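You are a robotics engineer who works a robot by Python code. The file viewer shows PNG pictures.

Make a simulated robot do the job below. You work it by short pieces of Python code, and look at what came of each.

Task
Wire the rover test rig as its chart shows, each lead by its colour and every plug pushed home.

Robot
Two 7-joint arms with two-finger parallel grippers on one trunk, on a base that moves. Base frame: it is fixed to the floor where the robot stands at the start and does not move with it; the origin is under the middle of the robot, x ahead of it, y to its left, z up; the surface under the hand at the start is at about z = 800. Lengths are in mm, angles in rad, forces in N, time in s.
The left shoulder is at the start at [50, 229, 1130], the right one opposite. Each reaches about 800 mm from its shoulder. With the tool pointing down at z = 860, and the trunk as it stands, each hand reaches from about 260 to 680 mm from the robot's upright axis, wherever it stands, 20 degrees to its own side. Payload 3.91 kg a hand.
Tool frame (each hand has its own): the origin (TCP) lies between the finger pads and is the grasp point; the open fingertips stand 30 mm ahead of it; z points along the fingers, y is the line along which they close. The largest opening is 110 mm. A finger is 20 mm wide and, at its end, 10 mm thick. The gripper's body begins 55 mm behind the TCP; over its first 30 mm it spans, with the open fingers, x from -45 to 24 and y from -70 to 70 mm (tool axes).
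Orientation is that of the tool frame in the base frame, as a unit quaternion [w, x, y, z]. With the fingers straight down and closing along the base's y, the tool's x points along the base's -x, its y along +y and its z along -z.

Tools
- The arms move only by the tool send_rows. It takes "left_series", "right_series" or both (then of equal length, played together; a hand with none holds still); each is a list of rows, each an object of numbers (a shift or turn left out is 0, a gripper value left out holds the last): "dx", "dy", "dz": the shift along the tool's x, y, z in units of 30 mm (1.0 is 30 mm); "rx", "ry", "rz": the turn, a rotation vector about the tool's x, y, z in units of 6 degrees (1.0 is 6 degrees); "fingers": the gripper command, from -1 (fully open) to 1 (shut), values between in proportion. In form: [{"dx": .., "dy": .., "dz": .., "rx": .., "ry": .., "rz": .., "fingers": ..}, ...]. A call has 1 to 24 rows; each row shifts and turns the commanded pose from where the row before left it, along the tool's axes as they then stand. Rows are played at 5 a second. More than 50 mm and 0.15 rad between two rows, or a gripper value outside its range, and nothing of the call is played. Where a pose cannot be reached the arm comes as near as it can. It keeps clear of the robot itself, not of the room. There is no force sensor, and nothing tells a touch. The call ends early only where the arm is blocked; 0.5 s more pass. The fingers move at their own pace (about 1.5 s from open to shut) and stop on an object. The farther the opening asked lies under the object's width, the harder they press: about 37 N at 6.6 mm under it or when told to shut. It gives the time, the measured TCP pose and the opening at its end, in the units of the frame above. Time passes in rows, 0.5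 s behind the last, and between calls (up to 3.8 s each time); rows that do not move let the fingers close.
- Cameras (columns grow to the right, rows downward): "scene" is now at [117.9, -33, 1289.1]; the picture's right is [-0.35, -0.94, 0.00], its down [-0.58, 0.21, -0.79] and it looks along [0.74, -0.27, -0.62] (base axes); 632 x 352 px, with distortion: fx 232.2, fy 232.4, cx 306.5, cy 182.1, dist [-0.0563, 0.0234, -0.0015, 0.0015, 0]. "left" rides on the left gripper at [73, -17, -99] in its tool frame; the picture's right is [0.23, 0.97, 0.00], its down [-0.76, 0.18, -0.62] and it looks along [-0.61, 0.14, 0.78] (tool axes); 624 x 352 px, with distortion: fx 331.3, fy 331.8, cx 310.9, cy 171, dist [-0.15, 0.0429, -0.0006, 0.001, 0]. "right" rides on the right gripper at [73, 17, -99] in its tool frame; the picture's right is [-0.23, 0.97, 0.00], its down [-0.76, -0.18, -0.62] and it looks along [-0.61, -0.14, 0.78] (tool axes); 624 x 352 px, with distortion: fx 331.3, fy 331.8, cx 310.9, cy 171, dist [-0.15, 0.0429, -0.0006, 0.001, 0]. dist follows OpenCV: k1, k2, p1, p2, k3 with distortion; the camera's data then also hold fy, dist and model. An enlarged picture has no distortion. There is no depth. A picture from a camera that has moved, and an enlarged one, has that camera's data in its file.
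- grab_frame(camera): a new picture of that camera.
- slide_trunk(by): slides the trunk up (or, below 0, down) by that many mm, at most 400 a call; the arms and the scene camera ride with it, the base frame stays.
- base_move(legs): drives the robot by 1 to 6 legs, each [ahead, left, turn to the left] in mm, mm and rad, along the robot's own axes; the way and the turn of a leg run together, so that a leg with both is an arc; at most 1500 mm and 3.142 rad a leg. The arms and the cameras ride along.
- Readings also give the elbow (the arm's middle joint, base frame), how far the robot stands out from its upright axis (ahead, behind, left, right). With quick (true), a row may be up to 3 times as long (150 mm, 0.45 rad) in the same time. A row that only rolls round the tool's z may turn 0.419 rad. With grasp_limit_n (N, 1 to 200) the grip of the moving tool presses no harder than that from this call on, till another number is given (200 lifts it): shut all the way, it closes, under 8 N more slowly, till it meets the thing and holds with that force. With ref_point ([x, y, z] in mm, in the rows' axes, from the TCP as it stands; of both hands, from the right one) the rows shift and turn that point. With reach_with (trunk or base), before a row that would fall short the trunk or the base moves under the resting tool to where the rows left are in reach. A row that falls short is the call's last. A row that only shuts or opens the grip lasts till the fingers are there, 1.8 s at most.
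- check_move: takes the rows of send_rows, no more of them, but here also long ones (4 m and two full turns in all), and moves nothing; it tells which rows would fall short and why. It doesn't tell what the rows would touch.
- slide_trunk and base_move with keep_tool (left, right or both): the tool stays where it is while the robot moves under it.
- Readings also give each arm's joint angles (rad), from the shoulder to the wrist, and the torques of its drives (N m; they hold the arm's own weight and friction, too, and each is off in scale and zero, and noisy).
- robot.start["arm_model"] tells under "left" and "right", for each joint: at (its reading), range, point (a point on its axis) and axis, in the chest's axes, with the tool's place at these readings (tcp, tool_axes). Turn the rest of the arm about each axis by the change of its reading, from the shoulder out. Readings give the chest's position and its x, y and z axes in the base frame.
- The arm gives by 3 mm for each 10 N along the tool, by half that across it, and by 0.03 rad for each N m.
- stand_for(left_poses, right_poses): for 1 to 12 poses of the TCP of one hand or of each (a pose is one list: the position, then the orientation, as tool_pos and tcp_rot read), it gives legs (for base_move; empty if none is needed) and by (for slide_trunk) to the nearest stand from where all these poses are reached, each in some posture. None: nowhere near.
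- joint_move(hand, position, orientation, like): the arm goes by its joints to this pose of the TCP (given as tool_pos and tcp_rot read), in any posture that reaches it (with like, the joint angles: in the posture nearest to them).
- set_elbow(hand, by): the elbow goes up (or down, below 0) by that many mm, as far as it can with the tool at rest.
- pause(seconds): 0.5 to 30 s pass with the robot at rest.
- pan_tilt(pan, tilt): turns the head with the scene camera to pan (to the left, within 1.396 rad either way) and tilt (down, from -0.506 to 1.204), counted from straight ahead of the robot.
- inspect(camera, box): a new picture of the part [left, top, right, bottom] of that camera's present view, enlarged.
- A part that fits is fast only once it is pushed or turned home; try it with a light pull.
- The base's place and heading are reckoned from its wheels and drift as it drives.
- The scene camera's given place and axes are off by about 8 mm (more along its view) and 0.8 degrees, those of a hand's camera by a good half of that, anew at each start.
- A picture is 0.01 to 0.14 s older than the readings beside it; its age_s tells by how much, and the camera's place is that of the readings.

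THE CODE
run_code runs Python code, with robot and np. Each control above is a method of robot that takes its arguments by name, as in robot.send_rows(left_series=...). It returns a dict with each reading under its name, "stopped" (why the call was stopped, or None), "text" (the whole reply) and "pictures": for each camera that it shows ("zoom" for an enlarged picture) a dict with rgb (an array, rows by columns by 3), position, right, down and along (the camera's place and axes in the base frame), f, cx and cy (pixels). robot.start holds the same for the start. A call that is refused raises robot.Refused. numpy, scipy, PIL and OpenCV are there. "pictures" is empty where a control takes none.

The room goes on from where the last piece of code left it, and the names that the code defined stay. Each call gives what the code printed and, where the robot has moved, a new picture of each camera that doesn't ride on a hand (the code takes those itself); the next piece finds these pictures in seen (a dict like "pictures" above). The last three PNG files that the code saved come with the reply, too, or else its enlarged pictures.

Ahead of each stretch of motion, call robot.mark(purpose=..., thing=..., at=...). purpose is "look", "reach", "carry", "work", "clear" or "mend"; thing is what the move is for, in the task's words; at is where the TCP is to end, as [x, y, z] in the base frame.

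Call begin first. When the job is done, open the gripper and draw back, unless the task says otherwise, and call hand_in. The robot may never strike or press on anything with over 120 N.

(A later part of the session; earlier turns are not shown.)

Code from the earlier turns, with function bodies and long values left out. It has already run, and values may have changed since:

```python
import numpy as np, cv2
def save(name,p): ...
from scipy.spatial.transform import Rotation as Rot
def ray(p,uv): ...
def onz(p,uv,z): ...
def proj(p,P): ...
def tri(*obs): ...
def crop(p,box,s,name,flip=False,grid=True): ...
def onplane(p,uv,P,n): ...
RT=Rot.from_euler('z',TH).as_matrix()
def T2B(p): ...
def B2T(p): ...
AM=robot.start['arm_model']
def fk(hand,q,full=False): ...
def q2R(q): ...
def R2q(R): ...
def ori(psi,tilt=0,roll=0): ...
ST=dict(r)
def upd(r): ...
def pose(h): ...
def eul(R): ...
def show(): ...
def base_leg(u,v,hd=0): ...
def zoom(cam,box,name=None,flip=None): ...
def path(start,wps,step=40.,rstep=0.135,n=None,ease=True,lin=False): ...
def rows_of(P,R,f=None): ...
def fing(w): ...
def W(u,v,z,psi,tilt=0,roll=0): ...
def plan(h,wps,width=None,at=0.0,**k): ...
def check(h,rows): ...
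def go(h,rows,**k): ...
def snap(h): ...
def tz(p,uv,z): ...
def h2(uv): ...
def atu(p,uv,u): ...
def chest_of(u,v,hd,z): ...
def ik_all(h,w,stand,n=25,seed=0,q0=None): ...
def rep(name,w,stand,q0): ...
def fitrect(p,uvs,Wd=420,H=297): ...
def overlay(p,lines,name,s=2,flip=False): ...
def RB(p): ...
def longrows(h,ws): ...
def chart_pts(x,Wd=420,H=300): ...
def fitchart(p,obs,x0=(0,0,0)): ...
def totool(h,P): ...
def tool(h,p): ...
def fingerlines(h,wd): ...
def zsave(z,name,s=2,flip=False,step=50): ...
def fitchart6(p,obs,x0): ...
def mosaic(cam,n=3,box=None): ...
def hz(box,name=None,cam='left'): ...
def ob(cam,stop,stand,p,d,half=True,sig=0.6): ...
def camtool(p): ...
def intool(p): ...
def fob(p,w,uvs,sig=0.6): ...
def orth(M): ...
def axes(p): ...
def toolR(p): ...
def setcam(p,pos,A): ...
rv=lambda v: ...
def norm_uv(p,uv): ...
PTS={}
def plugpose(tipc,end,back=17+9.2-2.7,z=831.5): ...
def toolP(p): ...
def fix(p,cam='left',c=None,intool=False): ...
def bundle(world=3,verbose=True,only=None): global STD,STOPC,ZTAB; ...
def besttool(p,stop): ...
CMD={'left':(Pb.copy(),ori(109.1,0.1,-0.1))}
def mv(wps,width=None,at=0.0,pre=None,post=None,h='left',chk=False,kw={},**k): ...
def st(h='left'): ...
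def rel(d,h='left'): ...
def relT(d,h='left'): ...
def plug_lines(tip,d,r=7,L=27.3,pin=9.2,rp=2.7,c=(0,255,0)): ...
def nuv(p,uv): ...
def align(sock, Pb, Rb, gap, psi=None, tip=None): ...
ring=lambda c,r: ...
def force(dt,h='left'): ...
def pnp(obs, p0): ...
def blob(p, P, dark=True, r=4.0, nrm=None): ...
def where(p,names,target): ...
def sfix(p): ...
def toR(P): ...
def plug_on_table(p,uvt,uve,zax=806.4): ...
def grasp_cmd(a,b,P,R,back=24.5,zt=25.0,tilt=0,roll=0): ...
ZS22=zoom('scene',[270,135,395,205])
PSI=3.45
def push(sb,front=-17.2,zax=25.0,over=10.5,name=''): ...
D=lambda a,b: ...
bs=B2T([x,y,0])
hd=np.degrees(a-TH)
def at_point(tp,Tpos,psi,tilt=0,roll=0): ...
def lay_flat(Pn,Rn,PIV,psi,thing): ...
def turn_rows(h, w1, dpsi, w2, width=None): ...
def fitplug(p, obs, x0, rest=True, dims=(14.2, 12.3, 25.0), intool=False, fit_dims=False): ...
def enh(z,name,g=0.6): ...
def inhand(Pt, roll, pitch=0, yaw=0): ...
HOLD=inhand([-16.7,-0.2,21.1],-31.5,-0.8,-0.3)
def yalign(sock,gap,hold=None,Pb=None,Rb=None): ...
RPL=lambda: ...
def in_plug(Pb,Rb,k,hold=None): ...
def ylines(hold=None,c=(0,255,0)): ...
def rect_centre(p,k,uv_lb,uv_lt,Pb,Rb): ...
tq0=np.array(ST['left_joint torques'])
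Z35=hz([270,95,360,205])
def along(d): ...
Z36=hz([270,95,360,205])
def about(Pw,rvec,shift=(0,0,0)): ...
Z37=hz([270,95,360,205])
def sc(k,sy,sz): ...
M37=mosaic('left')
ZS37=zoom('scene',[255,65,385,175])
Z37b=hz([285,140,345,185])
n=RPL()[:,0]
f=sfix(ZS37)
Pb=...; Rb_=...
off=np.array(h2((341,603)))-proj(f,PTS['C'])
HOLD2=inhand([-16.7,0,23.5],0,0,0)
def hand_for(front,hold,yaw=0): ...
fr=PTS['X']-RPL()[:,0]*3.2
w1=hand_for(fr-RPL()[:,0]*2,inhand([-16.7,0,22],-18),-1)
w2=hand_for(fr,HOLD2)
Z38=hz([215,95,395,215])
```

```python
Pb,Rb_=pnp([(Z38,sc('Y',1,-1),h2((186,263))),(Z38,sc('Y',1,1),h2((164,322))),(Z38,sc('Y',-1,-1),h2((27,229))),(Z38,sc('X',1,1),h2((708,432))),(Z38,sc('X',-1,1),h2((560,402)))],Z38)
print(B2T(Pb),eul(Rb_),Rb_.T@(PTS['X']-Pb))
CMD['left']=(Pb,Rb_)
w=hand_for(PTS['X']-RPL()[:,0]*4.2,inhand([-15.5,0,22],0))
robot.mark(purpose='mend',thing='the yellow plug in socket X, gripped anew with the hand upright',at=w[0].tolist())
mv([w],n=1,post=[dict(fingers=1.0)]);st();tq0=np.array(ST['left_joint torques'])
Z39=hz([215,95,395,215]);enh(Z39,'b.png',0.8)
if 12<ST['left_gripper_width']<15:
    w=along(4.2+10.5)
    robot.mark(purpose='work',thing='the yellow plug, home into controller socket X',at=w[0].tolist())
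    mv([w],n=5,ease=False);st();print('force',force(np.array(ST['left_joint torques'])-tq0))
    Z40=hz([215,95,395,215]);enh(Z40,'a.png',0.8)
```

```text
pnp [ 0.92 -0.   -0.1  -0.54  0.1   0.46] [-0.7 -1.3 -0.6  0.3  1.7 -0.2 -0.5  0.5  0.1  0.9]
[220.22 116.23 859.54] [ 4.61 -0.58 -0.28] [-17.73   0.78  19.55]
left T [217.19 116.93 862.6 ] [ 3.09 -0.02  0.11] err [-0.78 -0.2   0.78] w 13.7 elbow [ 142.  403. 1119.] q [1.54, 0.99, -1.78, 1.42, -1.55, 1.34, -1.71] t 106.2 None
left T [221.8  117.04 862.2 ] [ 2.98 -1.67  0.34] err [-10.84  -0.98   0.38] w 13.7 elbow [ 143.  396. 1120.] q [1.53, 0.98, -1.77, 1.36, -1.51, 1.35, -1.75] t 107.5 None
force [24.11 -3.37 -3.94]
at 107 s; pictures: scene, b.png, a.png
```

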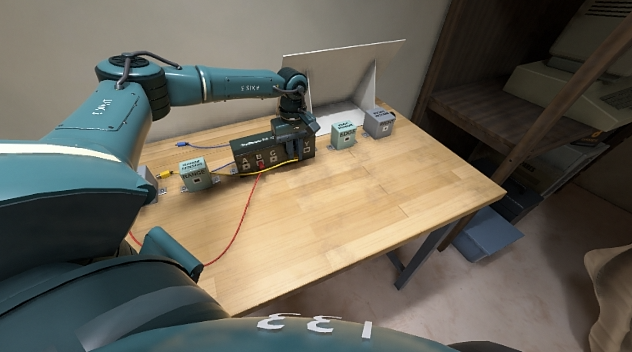

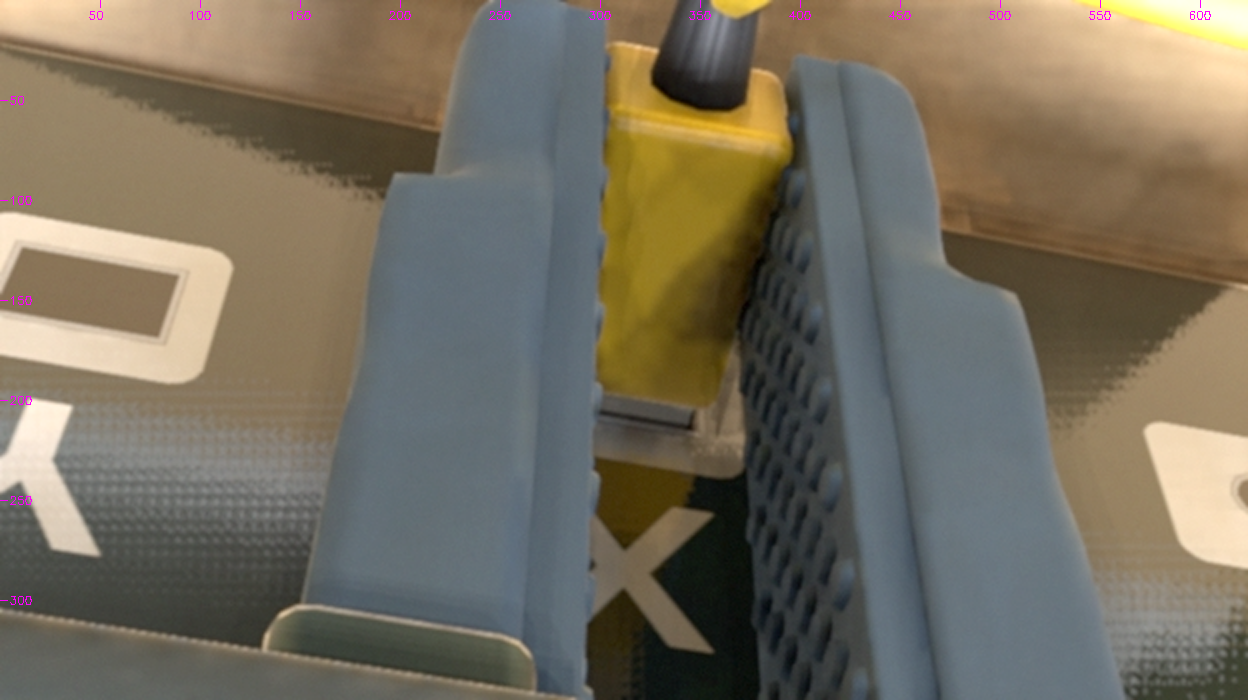

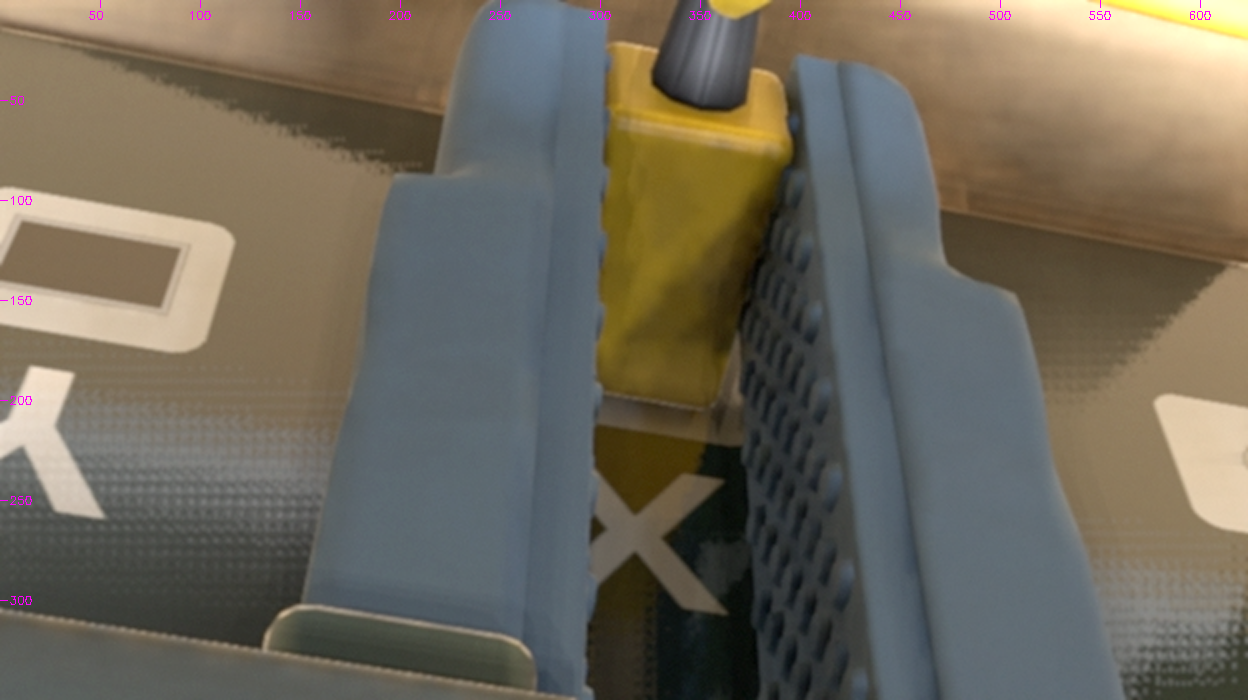

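```python
for Z,a,b in[(Z39,(180,276),(159,336)),(Z40,(182,250),(162,306))]:
    Pb,Rb_=pnp([(Z,sc('Y',1,-1),h2(a)),(Z,sc('Y',1,1),h2(b))],Z);print(Rb_.T@(PTS['X']-Pb))
w=along(-14)
robot.mark(purpose='work',thing='the yellow plug in socket X, light pull',at=w[0].tolist())
mv([w],n=3);st();print('force',force(np.array(ST['left_joint torques'])-tq0))
Z41=hz([215,95,395,215]);enh(Z41,'a.png',0.8)
ZS41=zoom('scene',[135,135,245,200]);zsave(ZS41,'b.png')
ZS42=zoom('scene',[145,160,190,190]);zsave(ZS42,'c.png')
```

```text
pnp [ 0.13  0.15  0.15  0.02  0.04 -0.02] [-0.  -0.6  0.1  0.6]
[-20.39   0.19  22.59]
pnp [ 0.19 -0.48  0.45  0.07  0.04 -0.01] [ 0.  -0.9 -0.1  0.9]
[-16.83   0.3   21.96]
left T [220.43 118.26 862.7 ] [ 3.09 -0.    0.  ] err [1.76 1.08 0.88] w 13.7 elbow [ 145.  399. 1117.] q [1.54, 0.99, -1.77, 1.41, -1.55, 1.34, -1.71] t 108.3 None
force [-3.14  1.69 -0.18]
at 108 s; pictures: scene, a.png, b.png, c.png
```

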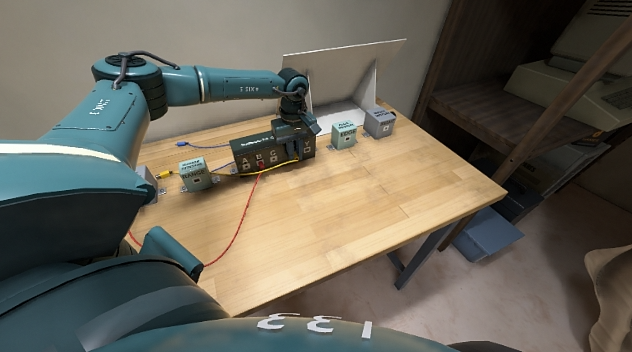

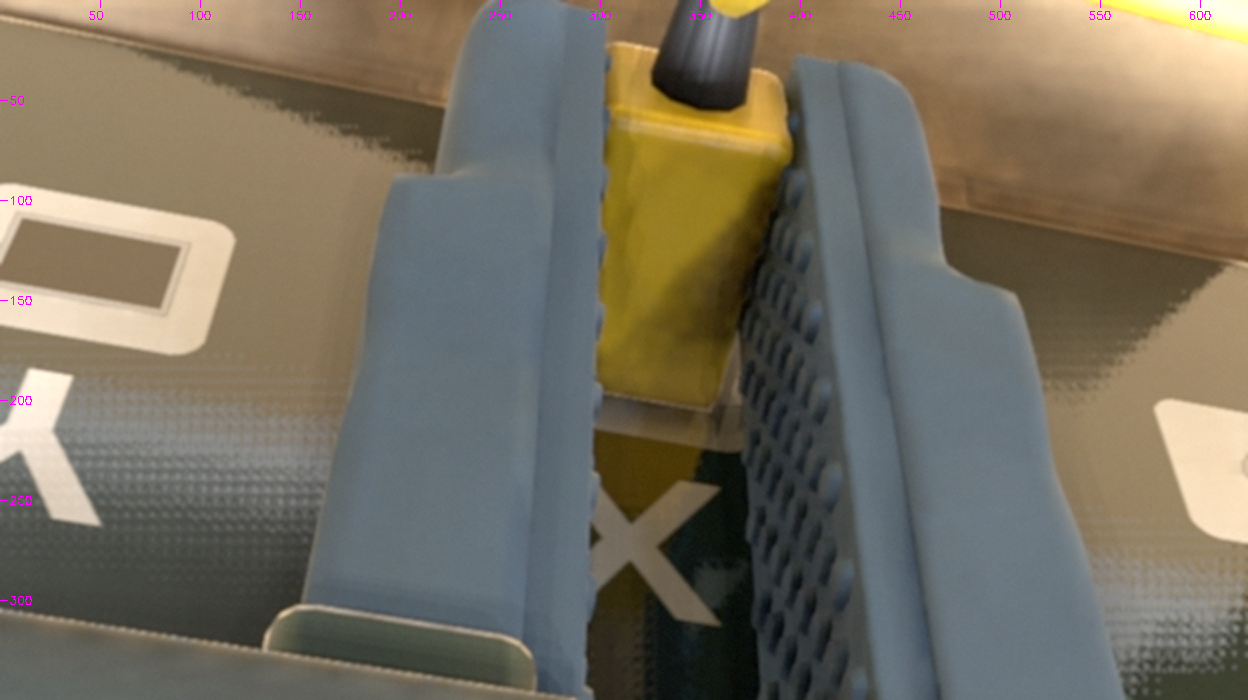

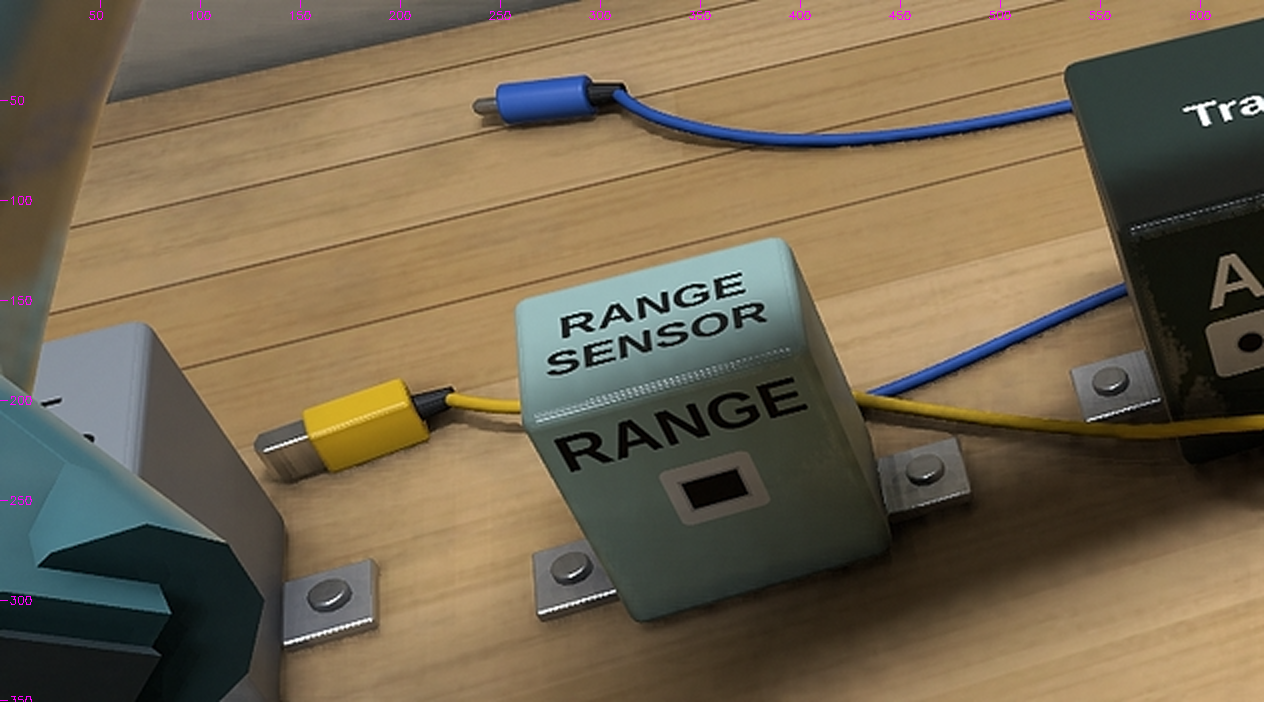

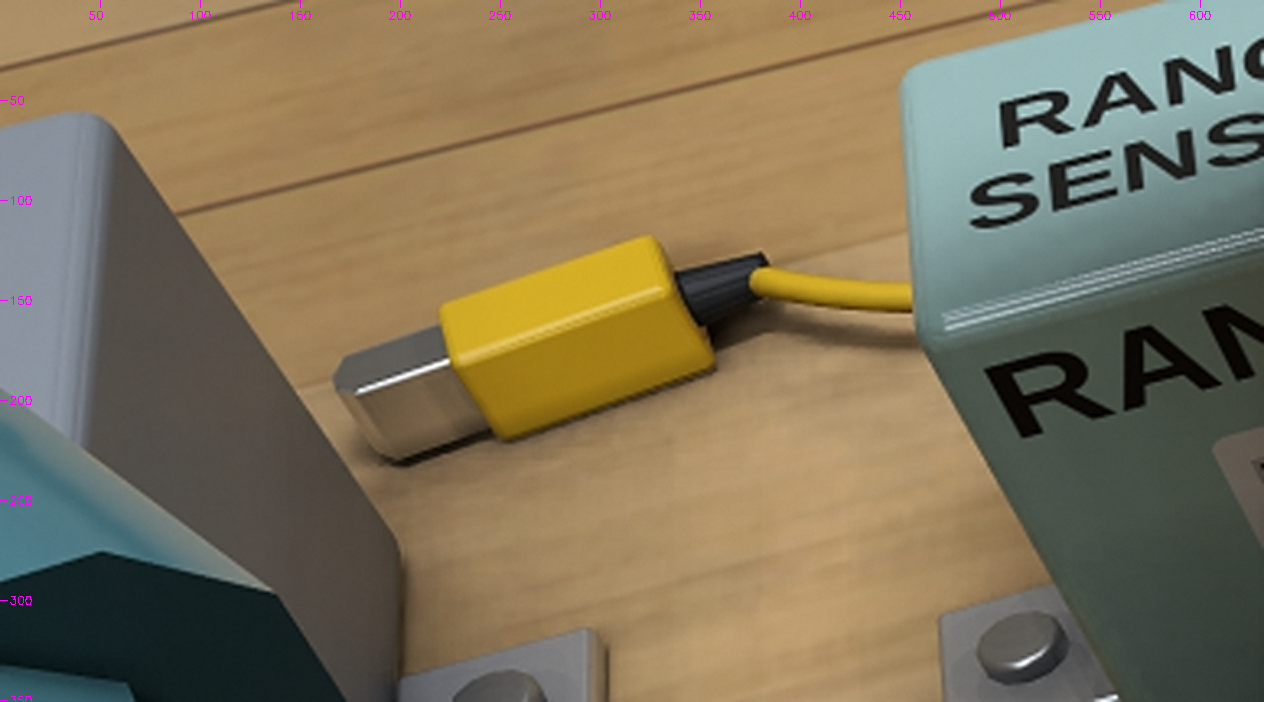

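```python
Py,Ry=fitplug(ZS42,{('f',1,-1):(455,365),('f',1,1):(443,305),('r',1,-1):(668,292),('r',1,1):(652,239),('f',-1,-1):(505,437),('r',-1,-1):(713,367),('e',0,0):(766,274)},[335,480,807,100,0,90])
cy=B2T(Py-Ry[:,0]*13);dT=RT.T@Ry[:,0];psy=np.degrees(np.arctan2(dT[1],dT[0]));print(cy,psy)
f=sfix(ZS41);print('blue far',tz(f,h2((482,106)),806.3),tz(f,h2((624,95)),806.3),'blue cable',[tz(f,h2(uv),802).round() for uv in[(875,392),(1120,292)]])
st2=(bs[0],bs[1],hd,1131)
for psi,(u,v) in((-45,(120,30)),(-30,(110,40))):
    w=at_point([0,-6,39.5],[u,v,800],psi,0,42);print(np.round(RT.T@w[1][:,2],2),np.round(RT.T@w[1][:,1],2),B2T(w[0]+w[1]@[73,-17,-99]),B2T(w[0]+w[1]@[-24,-56,-55]))
    rep('lay',w,st2,[1.5,.7,-1.8,1.5,-1.6,1.4,-2])
    rep('regrip',W(u,v,830,psi),st2,[1.5,1,-1.8,1.7,-1.6,1.4,-1.8])
```

```text
plug [314.92 503.71 807.36 101.16  -0.4   87.82] res [ 1.3 -1.1  0.2  0.1 -0.2  0.7 -0.2 -0.9  0.6  0.1 -0.2  0.3 -1.5  0.9  0.2 -0.1]
[317.44 490.95 807.26] 101.15742449793098
blue far [464.58 466.91 806.3 ] [454.97 424.53 806.3 ] blue cable [array([289., 360., 802.]), array([308., 290., 802.])]
[ 0.47  0.47 -0.74] [0.53 0.53 0.67] [ -2.93  10.31 895.57] [ 65.98 -57.96 836.77]
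lay [([1.55, 0.23, -2.11, 1.11, -1.7, 1.71, -2.07], [53.0, 188.0, 1114.0], np.float64(0.3))]
regrip [([1.41, 0.74, -1.69, 1.43, -1.66, 1.34, -2.26], [129.0, 322.0, 1091.0], np.float64(0.67))]
[ 0.33  0.58 -0.74] [0.37 0.64 0.67] [ -3.64 -10.84 895.57] [ 80.59 -58.94 836.77]
lay [([1.54, 0.19, -2.14, 0.97, -1.53, 1.76, -1.95], [43.0, 180.0, 1109.0], np.float64(0.24))]
regrip [([1.4, 0.77, -1.68, 1.5, -1.68, 1.34, -1.95], [132.0, 332.0, 1090.0], np.float64(0.66))]
at 108 s; pictures: none, as the robot has not moved
```

```python
import inspect as _ins
print({k:np.round(B2T(v),1).tolist() for k,v in PTS.items()})
```

```text
{'A': [229.4, 258.2, 839.5], 'B': [231.7, 218.4, 839.5], 'C': [234.1, 178.4, 839.3], 'G': [222.0, 393.3, 839.7], 'T': [275.4, 259.4, 882.9], 'X': [237.6, 118.3, 839.8], 'Y': [240.3, 73.9, 839.6], 'b1e': [418.7, 432.1, 806.6], 'b2e': [457.1, 425.6, 806.6], 'm1a': [70.3, -81.3, 799.8], 'm1b': [29.3, -83.6, 799.8], 'm2a': [-13.2, -85.9, 799.8], 'm2b': [-54.6, -88.5, 799.8], 'm3': [197.0, -73.9, 799.8], 'r1e': [59.1, -80.3, 806.5], 'r1t': [44.0, -40.1, 806.6], 'r2e': [21.4, -94.1, 806.4], 'r2t': [6.5, -54.2, 806.6], 'sCR': [283.0, 34.2, 805.1], 'sER': [276.0, -109.6, 805.2], 'sGR': [249.3, 349.4, 805.2], 'sLR': [256.1, 498.6, 805.2], 'sRL': [294.4, -166.4, 805.2], 'E': [248.3, -65.9, 839.6], 'LM': [213.2, 542.8, 839.5], 'RM': [257.1, -215.3, 839.6], 'b1t': [425.8, 473.3, 806.5], 'b2t': [464.2, 466.9, 806.4], 'm3a': [238.2, -71.3, 799.8], 'm4a': [114.5, 627.2, 799.8], 'm4b': [155.9, 629.8, 799.8], 'sCL': [267.6, 297.7, 805.2], 'sEL': [271.4, -19.7, 805.2], 'sGL': [244.0, 439.7, 805.3], 'sLL': [249.4, 592.7, 805.2], 'yFF': [356.1, 443.8, 813.7], 'yFN': [347.4, 450.5, 813.7], 'yRF': [371.1, 463.5, 813.9], 'yRN': [361.8, 470.3, 813.8]}
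at 108 s; pictures: none, as the robot has not moved
```

```python
print(HOLD,HOLD2)
show()
```

```text
(array([-16.7,  -0.2,  21.1]), array([[-1.  , -0.01,  0.01],
       [-0.01,  0.85,  0.52],
       [-0.01,  0.52, -0.85]])) (array([-16.7,   0. ,  23.5]), array([[-1.,  0.,  0.],
       [ 0.,  1.,  0.],
       [ 0.,  0., -1.]]))
left T [220.43 118.26 862.7 ] psi,tilt,roll [ 3.09 -0.    0.  ] w 13.7 elbow [ 145.23  398.64 1117.  ] q [1.54, 0.99, -1.77, 1.41, -1.55, 1.34, -1.71]
right T [-416.39 -161.28 1155.6 ] psi,tilt,roll [-54.77   0.09   0.07] w 109.9 elbow [-695.02  -45.55 1317.  ] q [-0.28, 2.23, 0.65, 1.87, -0.89, 1.62, -2.52]
base [-379.91  318.74] -0.954 chest z 1129.6 t 108.3 stopped None out [572.0, 295.0, 540.0, 541.0]
at 108 s; pictures: none, as the robot has not moved
```

```python
ms=mosaic('scene',3); save('ms.png',ms['rgb'])
ml=mosaic('left',2); save('ml.png',ml['rgb'])
print(ms['rgb'].shape,ml['rgb'].shape)
```

```text
(1004, 1803, 3) (685, 1223, 3)
at 108 s; pictures: ms.png, ml.png
```

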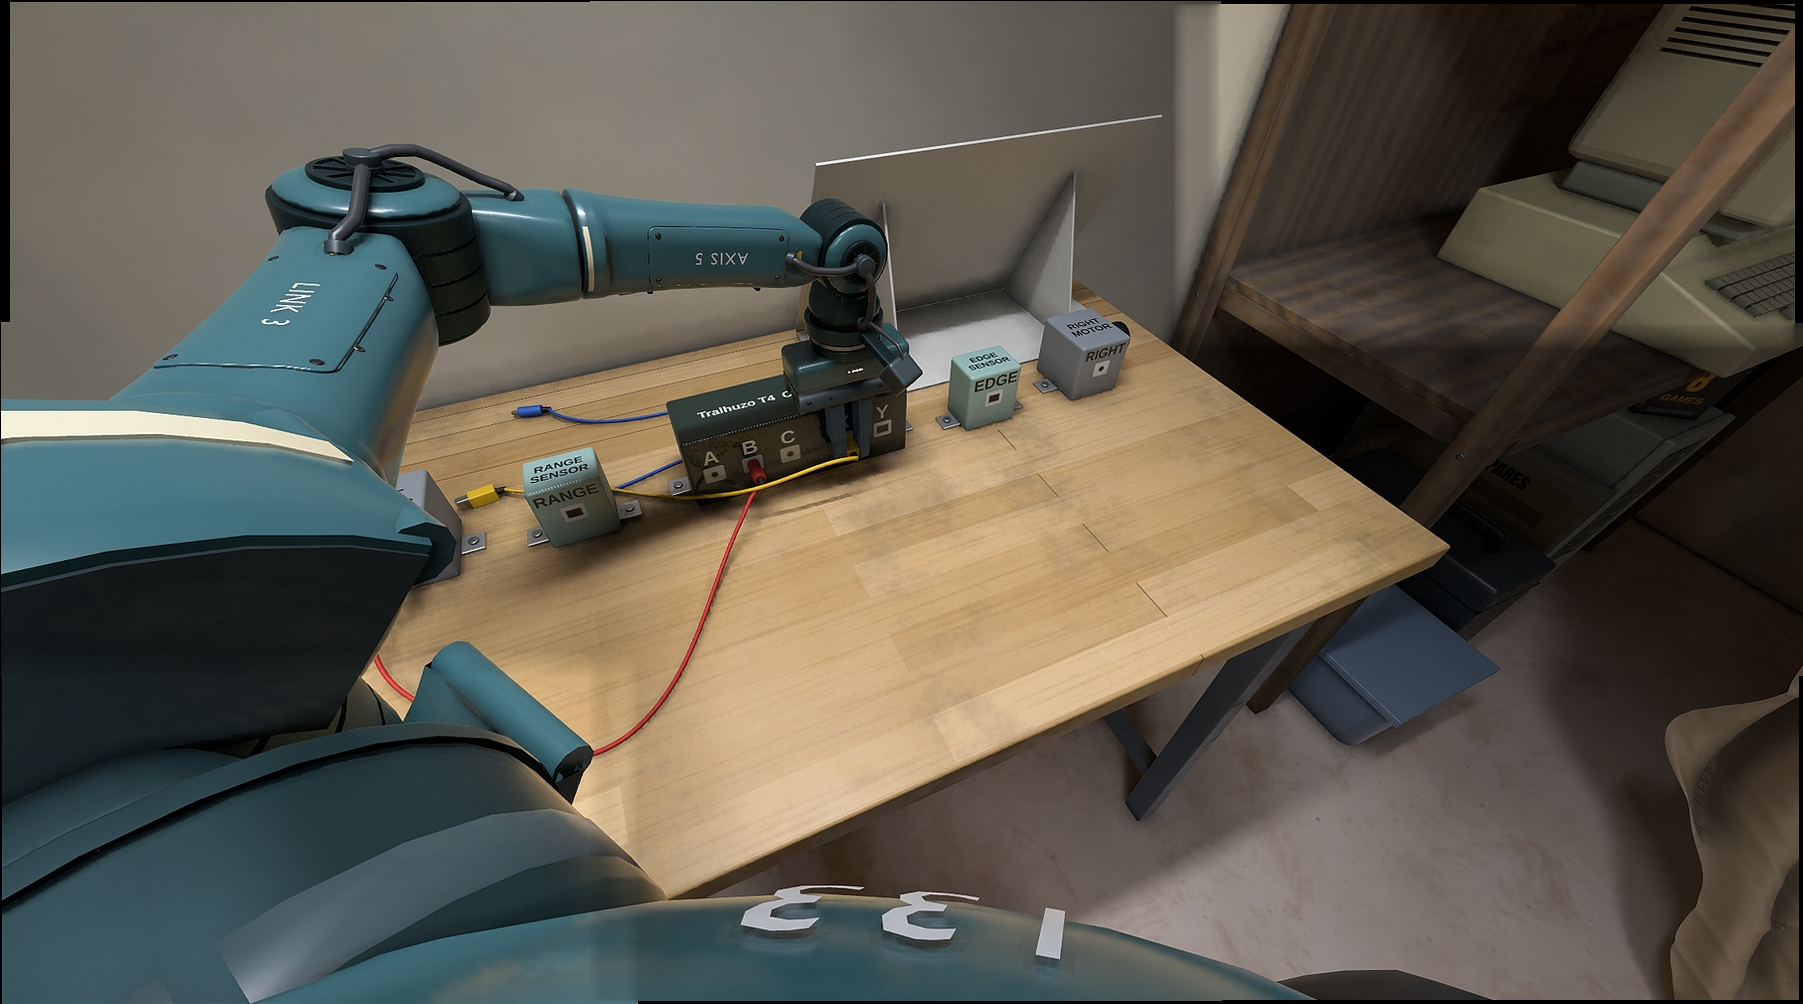

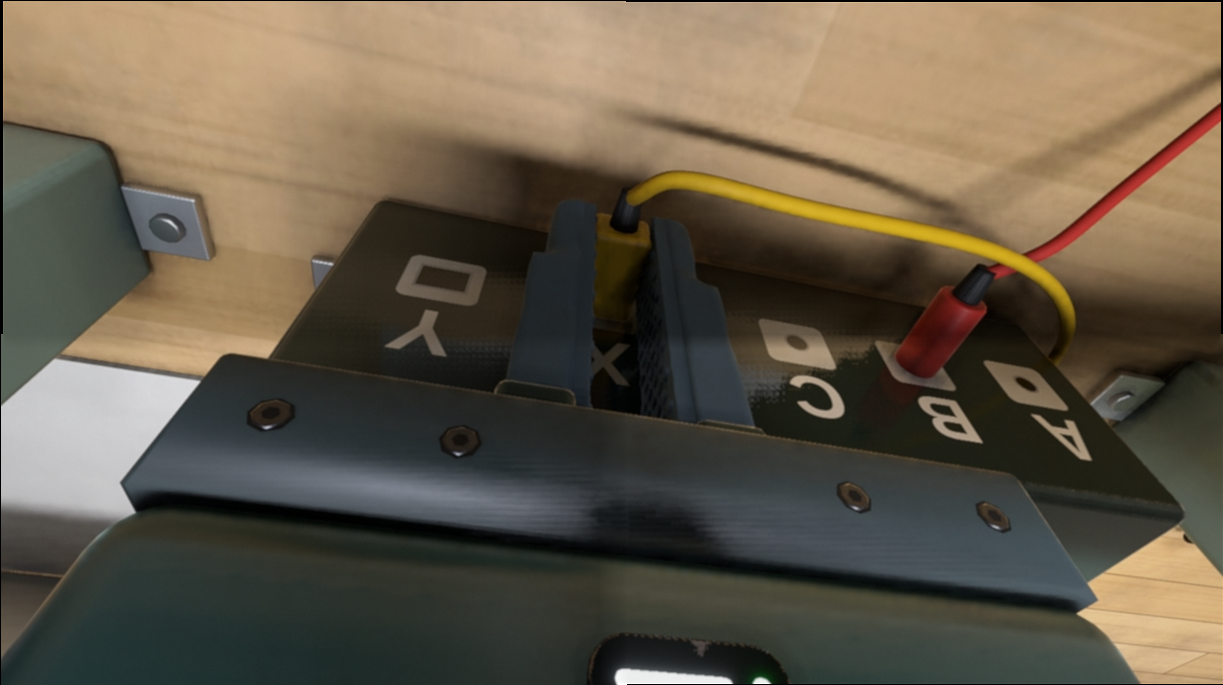

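```python
f=sfix(ms)
for uv in [(752,500),(720,580),(690,660),(650,720),(600,750),(415,700),(390,680),(378,655)]:
    print('red',uv,tz(f,uv,802).round())
print('yellow',[tz(f,uv,z).round() for uv,z in [((853,458),838),((800,470),838),((755,485),838),((700,497),825),((660,497),812),((620,490),803),((520,492),804),((503,490),807)]])
q0=ST['left_joint angles'];S4=(-379.9,318.7,-0.954,1130)
print(AM['left']['range'])
q=rep('pick',W(317.4,491,838.8,101),S4,q0)
for (u,v,ps) in [(70,430,80),(90,430,70),(60,400,90),(100,440,60)]:
    q1=rep(f'lay {u,v,ps}',at_point([0,-6,39.5],[u,v,800],ps,0,42),S4,q)
    q2=rep('   regrip',W(u+7,v,831,ps),S4,q1)
rep('lay in place',at_point([0,-6,39.5],[330,470,800],95,0,42),S4,q)
```

```text
red (752, 500) [219. 227. 802.]
red (720, 580) [124. 278. 802.]
red (690, 660) [ 47. 317. 802.]
red (650, 720) [  3. 355. 802.]
red (600, 750) [ -9. 393. 802.]
red (415, 700) [ 86. 531. 802.]
red (390, 680) [113. 553. 802.]
red (378, 655) [144. 566. 802.]
yellow [array([206., 118., 838.]), array([207., 175., 838.]), array([201., 223., 838.]), array([217., 277., 825.]), array([246., 317., 812.]), array([282., 357., 803.]), array([315., 457., 804.]), array([321., 473., 807.])]
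[[-1.15192, 2.96706], [-0.40143, 2.56563], [-2.56563, 2.56563], [0.03491, 2.51327], [-2.86234, 2.86234], [-2.00713, 2.00713], [-3.00197, 3.00197]]
pick []
lay (70, 430, 80) [([1.48, 0.09, -2.09, 0.75, -0.93, 1.82, -1.14], [-18.0, 552.0, 1091.0], np.float64(0.19))]
   regrip [([1.43, 0.57, -1.73, 1.7, -1.72, 1.35, -0.57], [-54.0, 692.0, 1089.0], np.float64(0.66))]
lay (90, 430, 70) [([1.43, -0.06, -2.11, 0.49, -1.03, 1.92, -1.39], [-23.0, 506.0, 1076.0], np.float64(0.09))]
   regrip [([1.43, 0.53, -1.73, 1.61, -1.7, 1.35, -0.81], [-50.0, 683.0, 1089.0], np.float64(0.66))]
lay (60, 400, 90) [([1.46, 0.12, -2.02, 0.81, -0.88, 1.76, -0.94], [-19.0, 560.0, 1088.0], np.float64(0.25))]
   regrip [([1.48, 0.48, -1.79, 1.7, -1.69, 1.32, -0.32], [-42.0, 669.0, 1099.0], np.float64(0.69))]
lay (100, 440, 60) [([1.41, -0.11, -2.11, 0.43, -1.15, 1.95, -1.57], [-26.0, 492.0, 1072.0], np.float64(0.06))]
   regrip [([1.43, 0.55, -1.72, 1.57, -1.69, 1.35, -1.03], [-52.0, 686.0, 1089.0], np.float64(0.66))]
lay in place []
at 108 s; pictures: none, as the robot has not moved
```

```python
print(ST['chest position'], chest_of(-379.9,318.7,-54.7,1130)[0])
S4=(-379.9,318.7,-54.7,1130)
q=rep('pick',W(317.4,491,838.8,101),S4,q0)
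for (u,v,ps) in [(70,430,80),(90,430,70),(60,400,90),(100,440,60),(110,420,90)]:
    q1=rep(f'lay {u,v,ps}',at_point([0,-6,39.5],[u,v,800],ps,0,42),S4,q)
    q2=rep('   regrip',W(u+7,v,831,ps),S4,q1)
for (u,v,ps) in [(330,470,95),(320,490,101),(300,470,95)]:
    rep('lay in place',at_point([0,-6,39.5],[u,v,800],ps,0,42),S4,q)
    rep('   swept',at_point([0,-6,39.5],[u+24,v,800],ps,0,33),S4,q)
```

```text
[312.6, 357.9, 1129.6] [ 314.3   357.86 1130.  ]
pick [([0.8, 1.76, -1.33, 1.37, -1.31, 1.1, -0.86], [74.0, 608.0, 1160.0], np.float64(0.81))]
lay (70, 430, 80) [([0.03, 1.8, -0.8, 1.8, -0.92, 1.34, -0.99], [92.0, 576.0, 1187.0], np.float64(0.66))]
   regrip [([0.39, 2.09, -1.26, 2.38, -1.82, 0.67, -0.29], [37.0, 609.0, 1259.0], np.float64(0.14))]
lay (90, 430, 70) [([-0.1, 1.72, -0.57, 1.74, -1.06, 1.49, -1.04], [99.0, 571.0, 1165.0], np.float64(0.52))]
   regrip [([0.49, 2.06, -1.3, 2.31, -1.74, 0.73, -0.57], [35.0, 619.0, 1246.0], np.float64(0.21))]
lay (60, 400, 90) [([0.18, 1.77, -0.92, 1.83, -0.87, 1.29, -0.83], [88.0, 585.0, 1178.0], np.float64(0.69))]
   regrip [([0.42, 2.0, -1.2, 2.41, -1.87, 0.79, 0.01], [49.0, 610.0, 1236.0], np.float64(0.1))]
lay (100, 440, 60) [([-0.38, 1.76, -0.32, 1.73, -1.11, 1.51, -1.15], [107.0, 557.0, 1171.0], np.float64(0.5))]
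   regrip [([0.46, 2.08, -1.3, 2.27, -1.69, 0.7, -0.82], [33.0, 617.0, 1252.0], np.float64(0.24))]
lay (110, 420, 90) [([-0.03, 1.76, -0.72, 1.61, -0.82, 1.39, -0.98], [96.0, 574.0, 1174.0], np.float64(0.61))]
   regrip [([0.42, 2.03, -1.2, 2.24, -1.67, 0.75, -0.26], [45.0, 610.0, 1243.0], np.float64(0.27))]
lay in place []
   swept []
lay in place []
   swept []
lay in place []
   swept []
at 108 s; pictures: none, as the robot has not moved
```

```python
for (u,v,ps) in [(95,400,30),(100,390,20)]:
    q1=rep(f'lay {u,v,ps}',at_point([0,-6,39.5],[u,v,800],ps,0,42),S4,q)
    q2=rep('   regrip',W(u+4,v-6,831,ps),S4,q1)
wps=[W(214,118,905,3),W(216,200,945,22),W(290,400,940,78),W(318,485,895,101),W(317.5,489,868,101)]
robot.mark(purpose='clear',thing='yellow plug in X',at=wps[0][0].tolist())
r=mv(wps,pre=[dict(fingers=fing(28))],chk='only',step=45)
```

```text
lay (95, 400, 30) [([1.4, 1.42, -1.9, 1.87, -1.48, 1.79, -1.19], [121.0, 533.0, 1112.0], np.float64(0.22))]
   regrip [([0.87, 1.92, -1.48, 2.3, -1.8, 0.99, -1.21], [41.0, 636.0, 1189.0], np.float64(0.21))]
lay (100, 390, 20) [([1.48, 1.36, -1.99, 1.91, -1.54, 1.8, -1.26], [128.0, 515.0, 1114.0], np.float64(0.21))]
   regrip [([0.82, 1.89, -1.41, 2.28, -1.79, 1.0, -1.36], [49.0, 629.0, 1186.0], np.float64(0.23))]
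20 every row is in reach
at 108 s; pictures: scene
```

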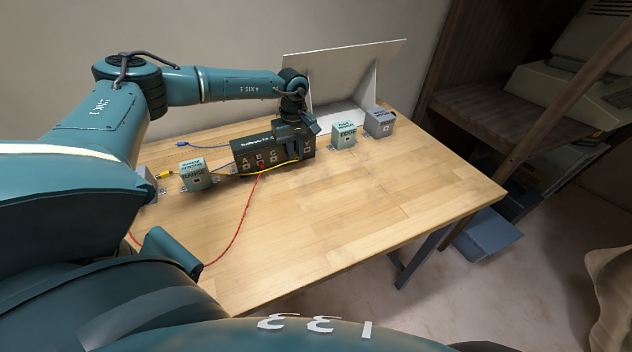

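```python
robot.mark(purpose='clear',thing='yellow plug in X',at=wps[0][0].tolist())
go('left',[dict(fingers=fing(28))])
robot.mark(purpose='reach',thing='second plug of the yellow lead',at=wps[-1][0].tolist())
r=mv(wps,step=45);st()
m1=mosaic('left',2);save('m1.png',m1['rgb'])
z1=hz([230,30,450,170],'z1.png')
```

```text
left T [318.68 489.01 867.1 ] [100.69   0.14   0.34] err [ 1.18  0.01 -0.9 ] w 27.7 elbow [  58.  619. 1118.] q [1.65, 1.78, -1.86, 1.37, -1.54, 1.37, -0.84] t 113.1 None
at 113 s; pictures: scene, m1.png, z1.png
```

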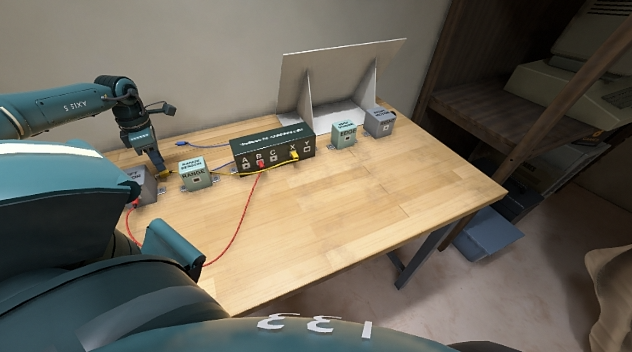

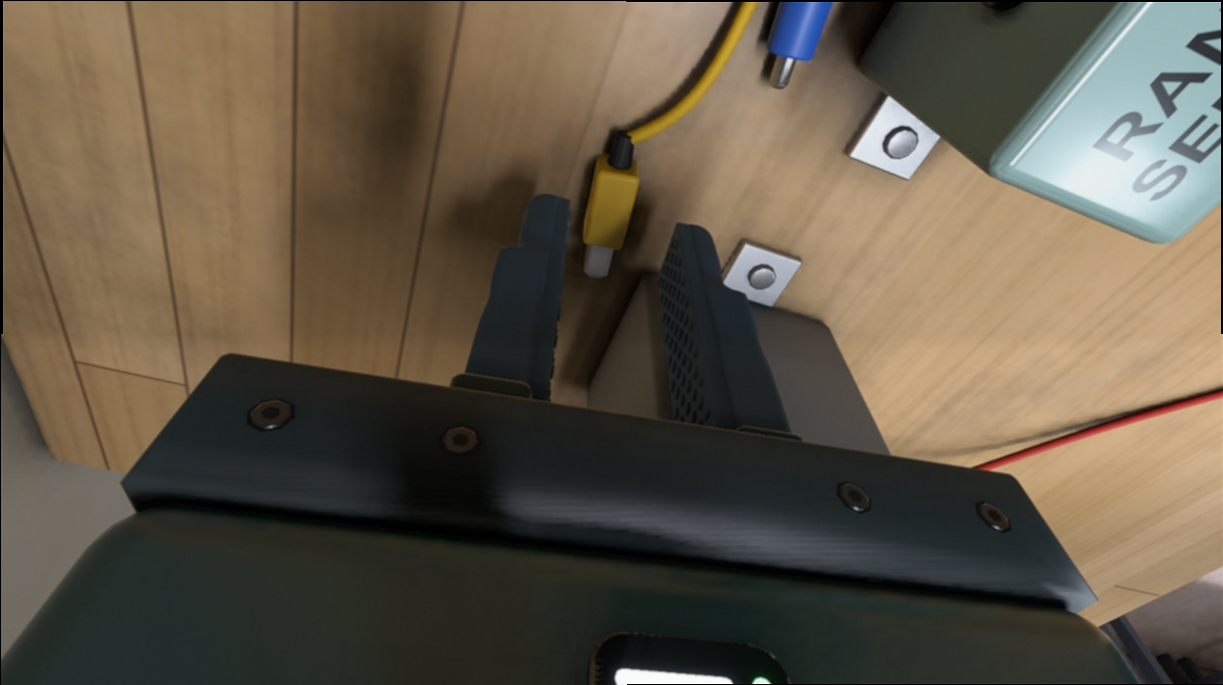

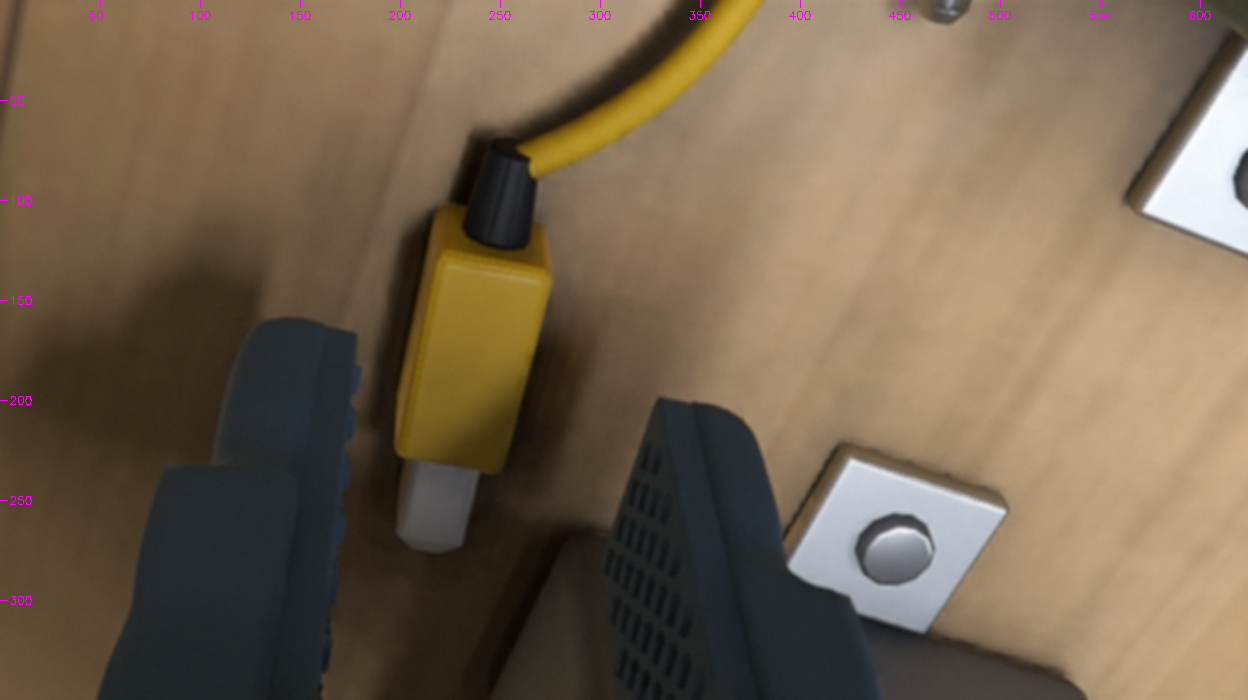

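```python
z2=hz([280,55,360,150],'z2.png');enh(z2,'z2.png',0.7)
z3=hz([340,0,480,80],'z3.png')
print(z2['rgb'].shape)
```

```text
(350, 624, 3)
at 113 s; pictures: z2.png, z3.png
```

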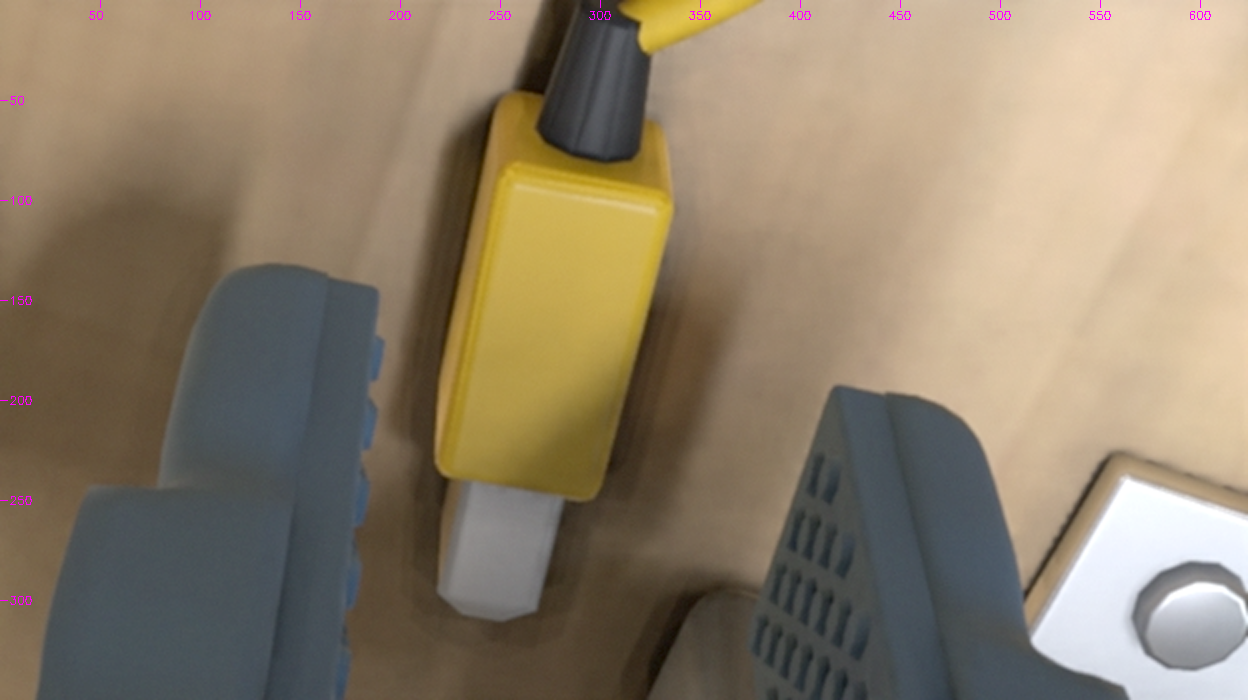

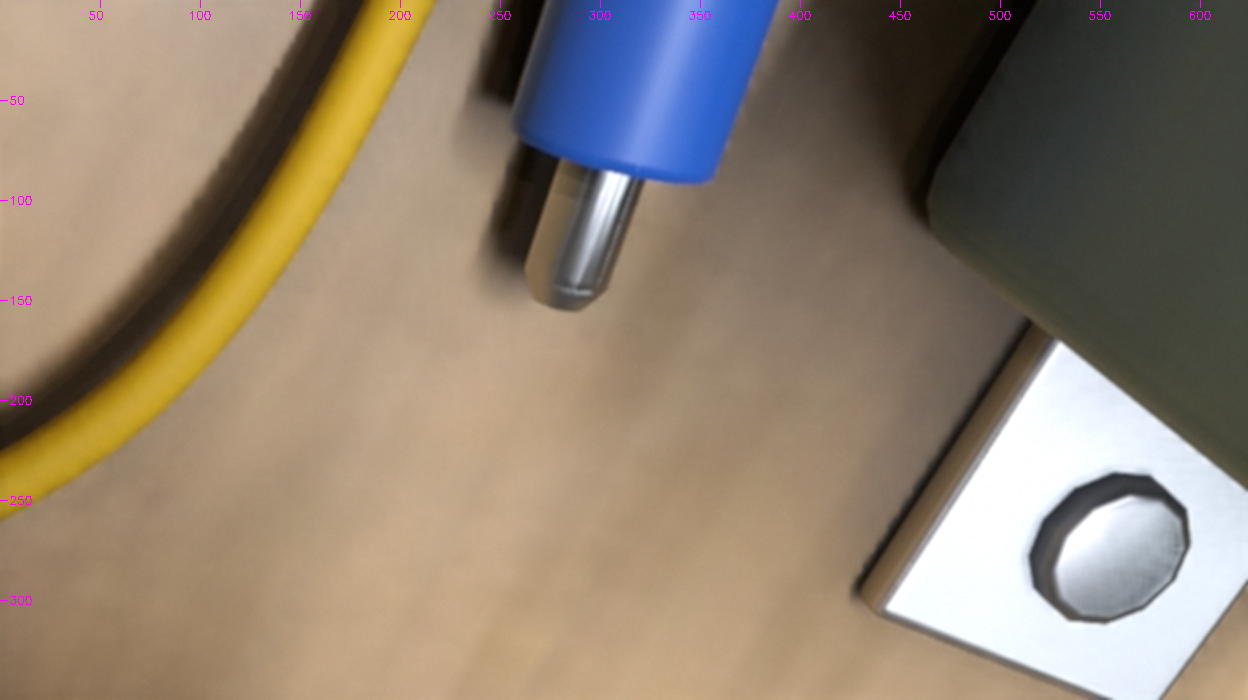

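```python
obs={('r',1,1):(508,174),('r',1,-1):(670,204),('f',1,1):(442,473),('f',1,-1):(595,498),('r',-1,1):(501,94),('r',-1,-1):(660,124)}
Pp,Rp=fitplug(z2,obs,[315,503,807,101,0,90])
P,R=toolP(z2),toolR(z2);print('tool',B2T(P),eul(R),'centre in tool',R.T@(Pp-Rp[:,0]*12.5-P))
f=fix(z3);print('blue tip',tz(f,h2((567,290)),806.4),'body front',tz(f,h2((613,140)),806.4),'range corner',tz(f,h2((930,210)),800), 'screw',tz(f,h2((1120,555)),805.2),B2T(PTS['sGL']))
f=fix(z1);print('screw LM',tz(f,h2((895,552)),805.2),B2T(PTS['sLR']))
```

```text
plug [316.03 504.2  807.49 101.62   0.44  88.3 ] res [ 0.1  0.4 -0.4  0.5  1.6 -1.4 -0.8 -1.6  1.6  1.  -2.   0.6  1.4  0.1]
tool [318.48 489.04 866.87] [100.6    0.12   0.28] centre in tool [-2.74 -0.89 59.29]
blue tip [289.07 440.2  806.4 ] body front [291.53 431.76 806.4 ] range corner [267.91 427.56 800.  ] screw [243.93 439.63 805.2 ] [244.03 439.65 805.26]
screw LM [256.04 498.43 805.2 ] [256.07 498.59 805.24]
at 113 s; pictures: none, as the robot has not moved
```

```python
Pc,Rc=CMD['left'];cen=Pp-Rp[:,0]*12.5;cen[2]=ZTAB+7.2
Rt=ori(101.6);Pt=cen-Rt@[-1,0,31.8]
w=(Pc+Pt-P,Rt@R.T@Rc);print(B2T(w[0]),eul(w[1]))
robot.mark(purpose='reach',thing='second plug of the yellow lead',at=w[0].tolist())
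mv([w],n=3,width=22,post=[dict(fingers=1.0)]);st()
z4=hz([270,60,370,160],'z4.png');enh(z4,'z4.png',0.7)
```

```text
[317.77 490.94 839.93] [102.    -0.12  -0.28]
left T [319.51 491.2  840.  ] [101.58  -0.24  -0.1 ] err [1.74 0.26 0.07] w 11.8 elbow [  64.  621. 1117.] q [1.61, 1.76, -1.92, 1.35, -1.5, 1.26, -0.84] t 114.5 None
at 115 s; pictures: scene, z4.png
```

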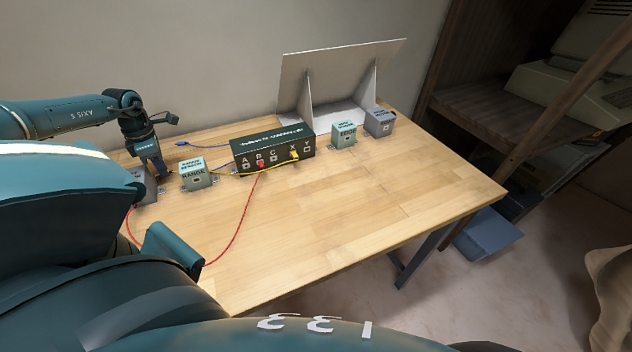

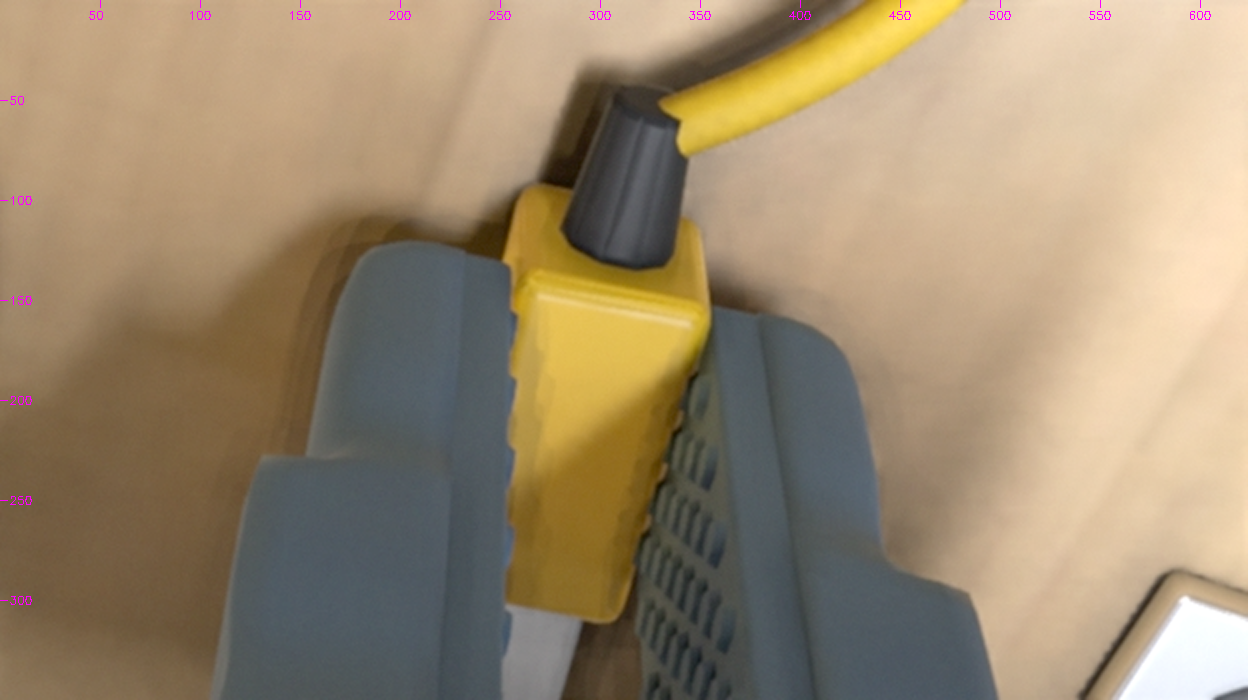

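```python
obs={('r',1,1):(528,278),('r',1,-1):(707,313),('f',1,-1):(617,621),('r',-1,1):(526,186),('r',-1,-1):(694,220)}
Ph,Rh=fitplug(z4,obs,[-13,0,32,180,0,-90],intool=True)
print('centre',Ph-Rh[:,0]*12.5,Rh.round(2))
Pp2,Rp2=fitplug(z4,obs,[315,503,807,101,0,90])
PSL=28
lay=at_point([0,-6,39.5],[95,400,800+14],PSL,0,42)
wps=[W(320,480,900,101),W(295,440,975,92,0,4),W(200,410,985,66,0,18),at_point([0,-6,39.5],[110,400,875],38,0,36),lay]
for w_ in wps: print(B2T(w_[0]).round(),'dist to X relief',np.linalg.norm(B2T(w_[0]+w_[1]@[22,0,32])-[203,116,840]).round())
mv(wps,chk='only')
```

```text
plug [-12.02  -0.26  29.45 179.46   0.7  -90.55] res [-0.  -0.1 -0.   0.1  0.1  0.1  0.3 -0.  -0.3 -0.1]
centre [ 0.48 -0.38 29.6 ] [[-1.    0.01 -0.01]
 [ 0.01  0.01 -1.  ]
 [-0.01 -1.   -0.01]]
plug [317.22 504.28 807.81 102.12  -0.93  89.33] res [ 0.9 -0.2 -0.9 -0.4  0.1 -2.5  1.1  1.4 -1.1  1.1  1.4 -0.3]
[320. 480. 900.] dist to X relief 364.0
[295. 440. 975.] dist to X relief 332.0
[200. 410. 985.] dist to X relief 301.0
[121. 386. 910.] dist to X relief 296.0
[105. 381. 847.] dist to X relief 302.0
15 every row is in reach
at 115 s; pictures: scene
```

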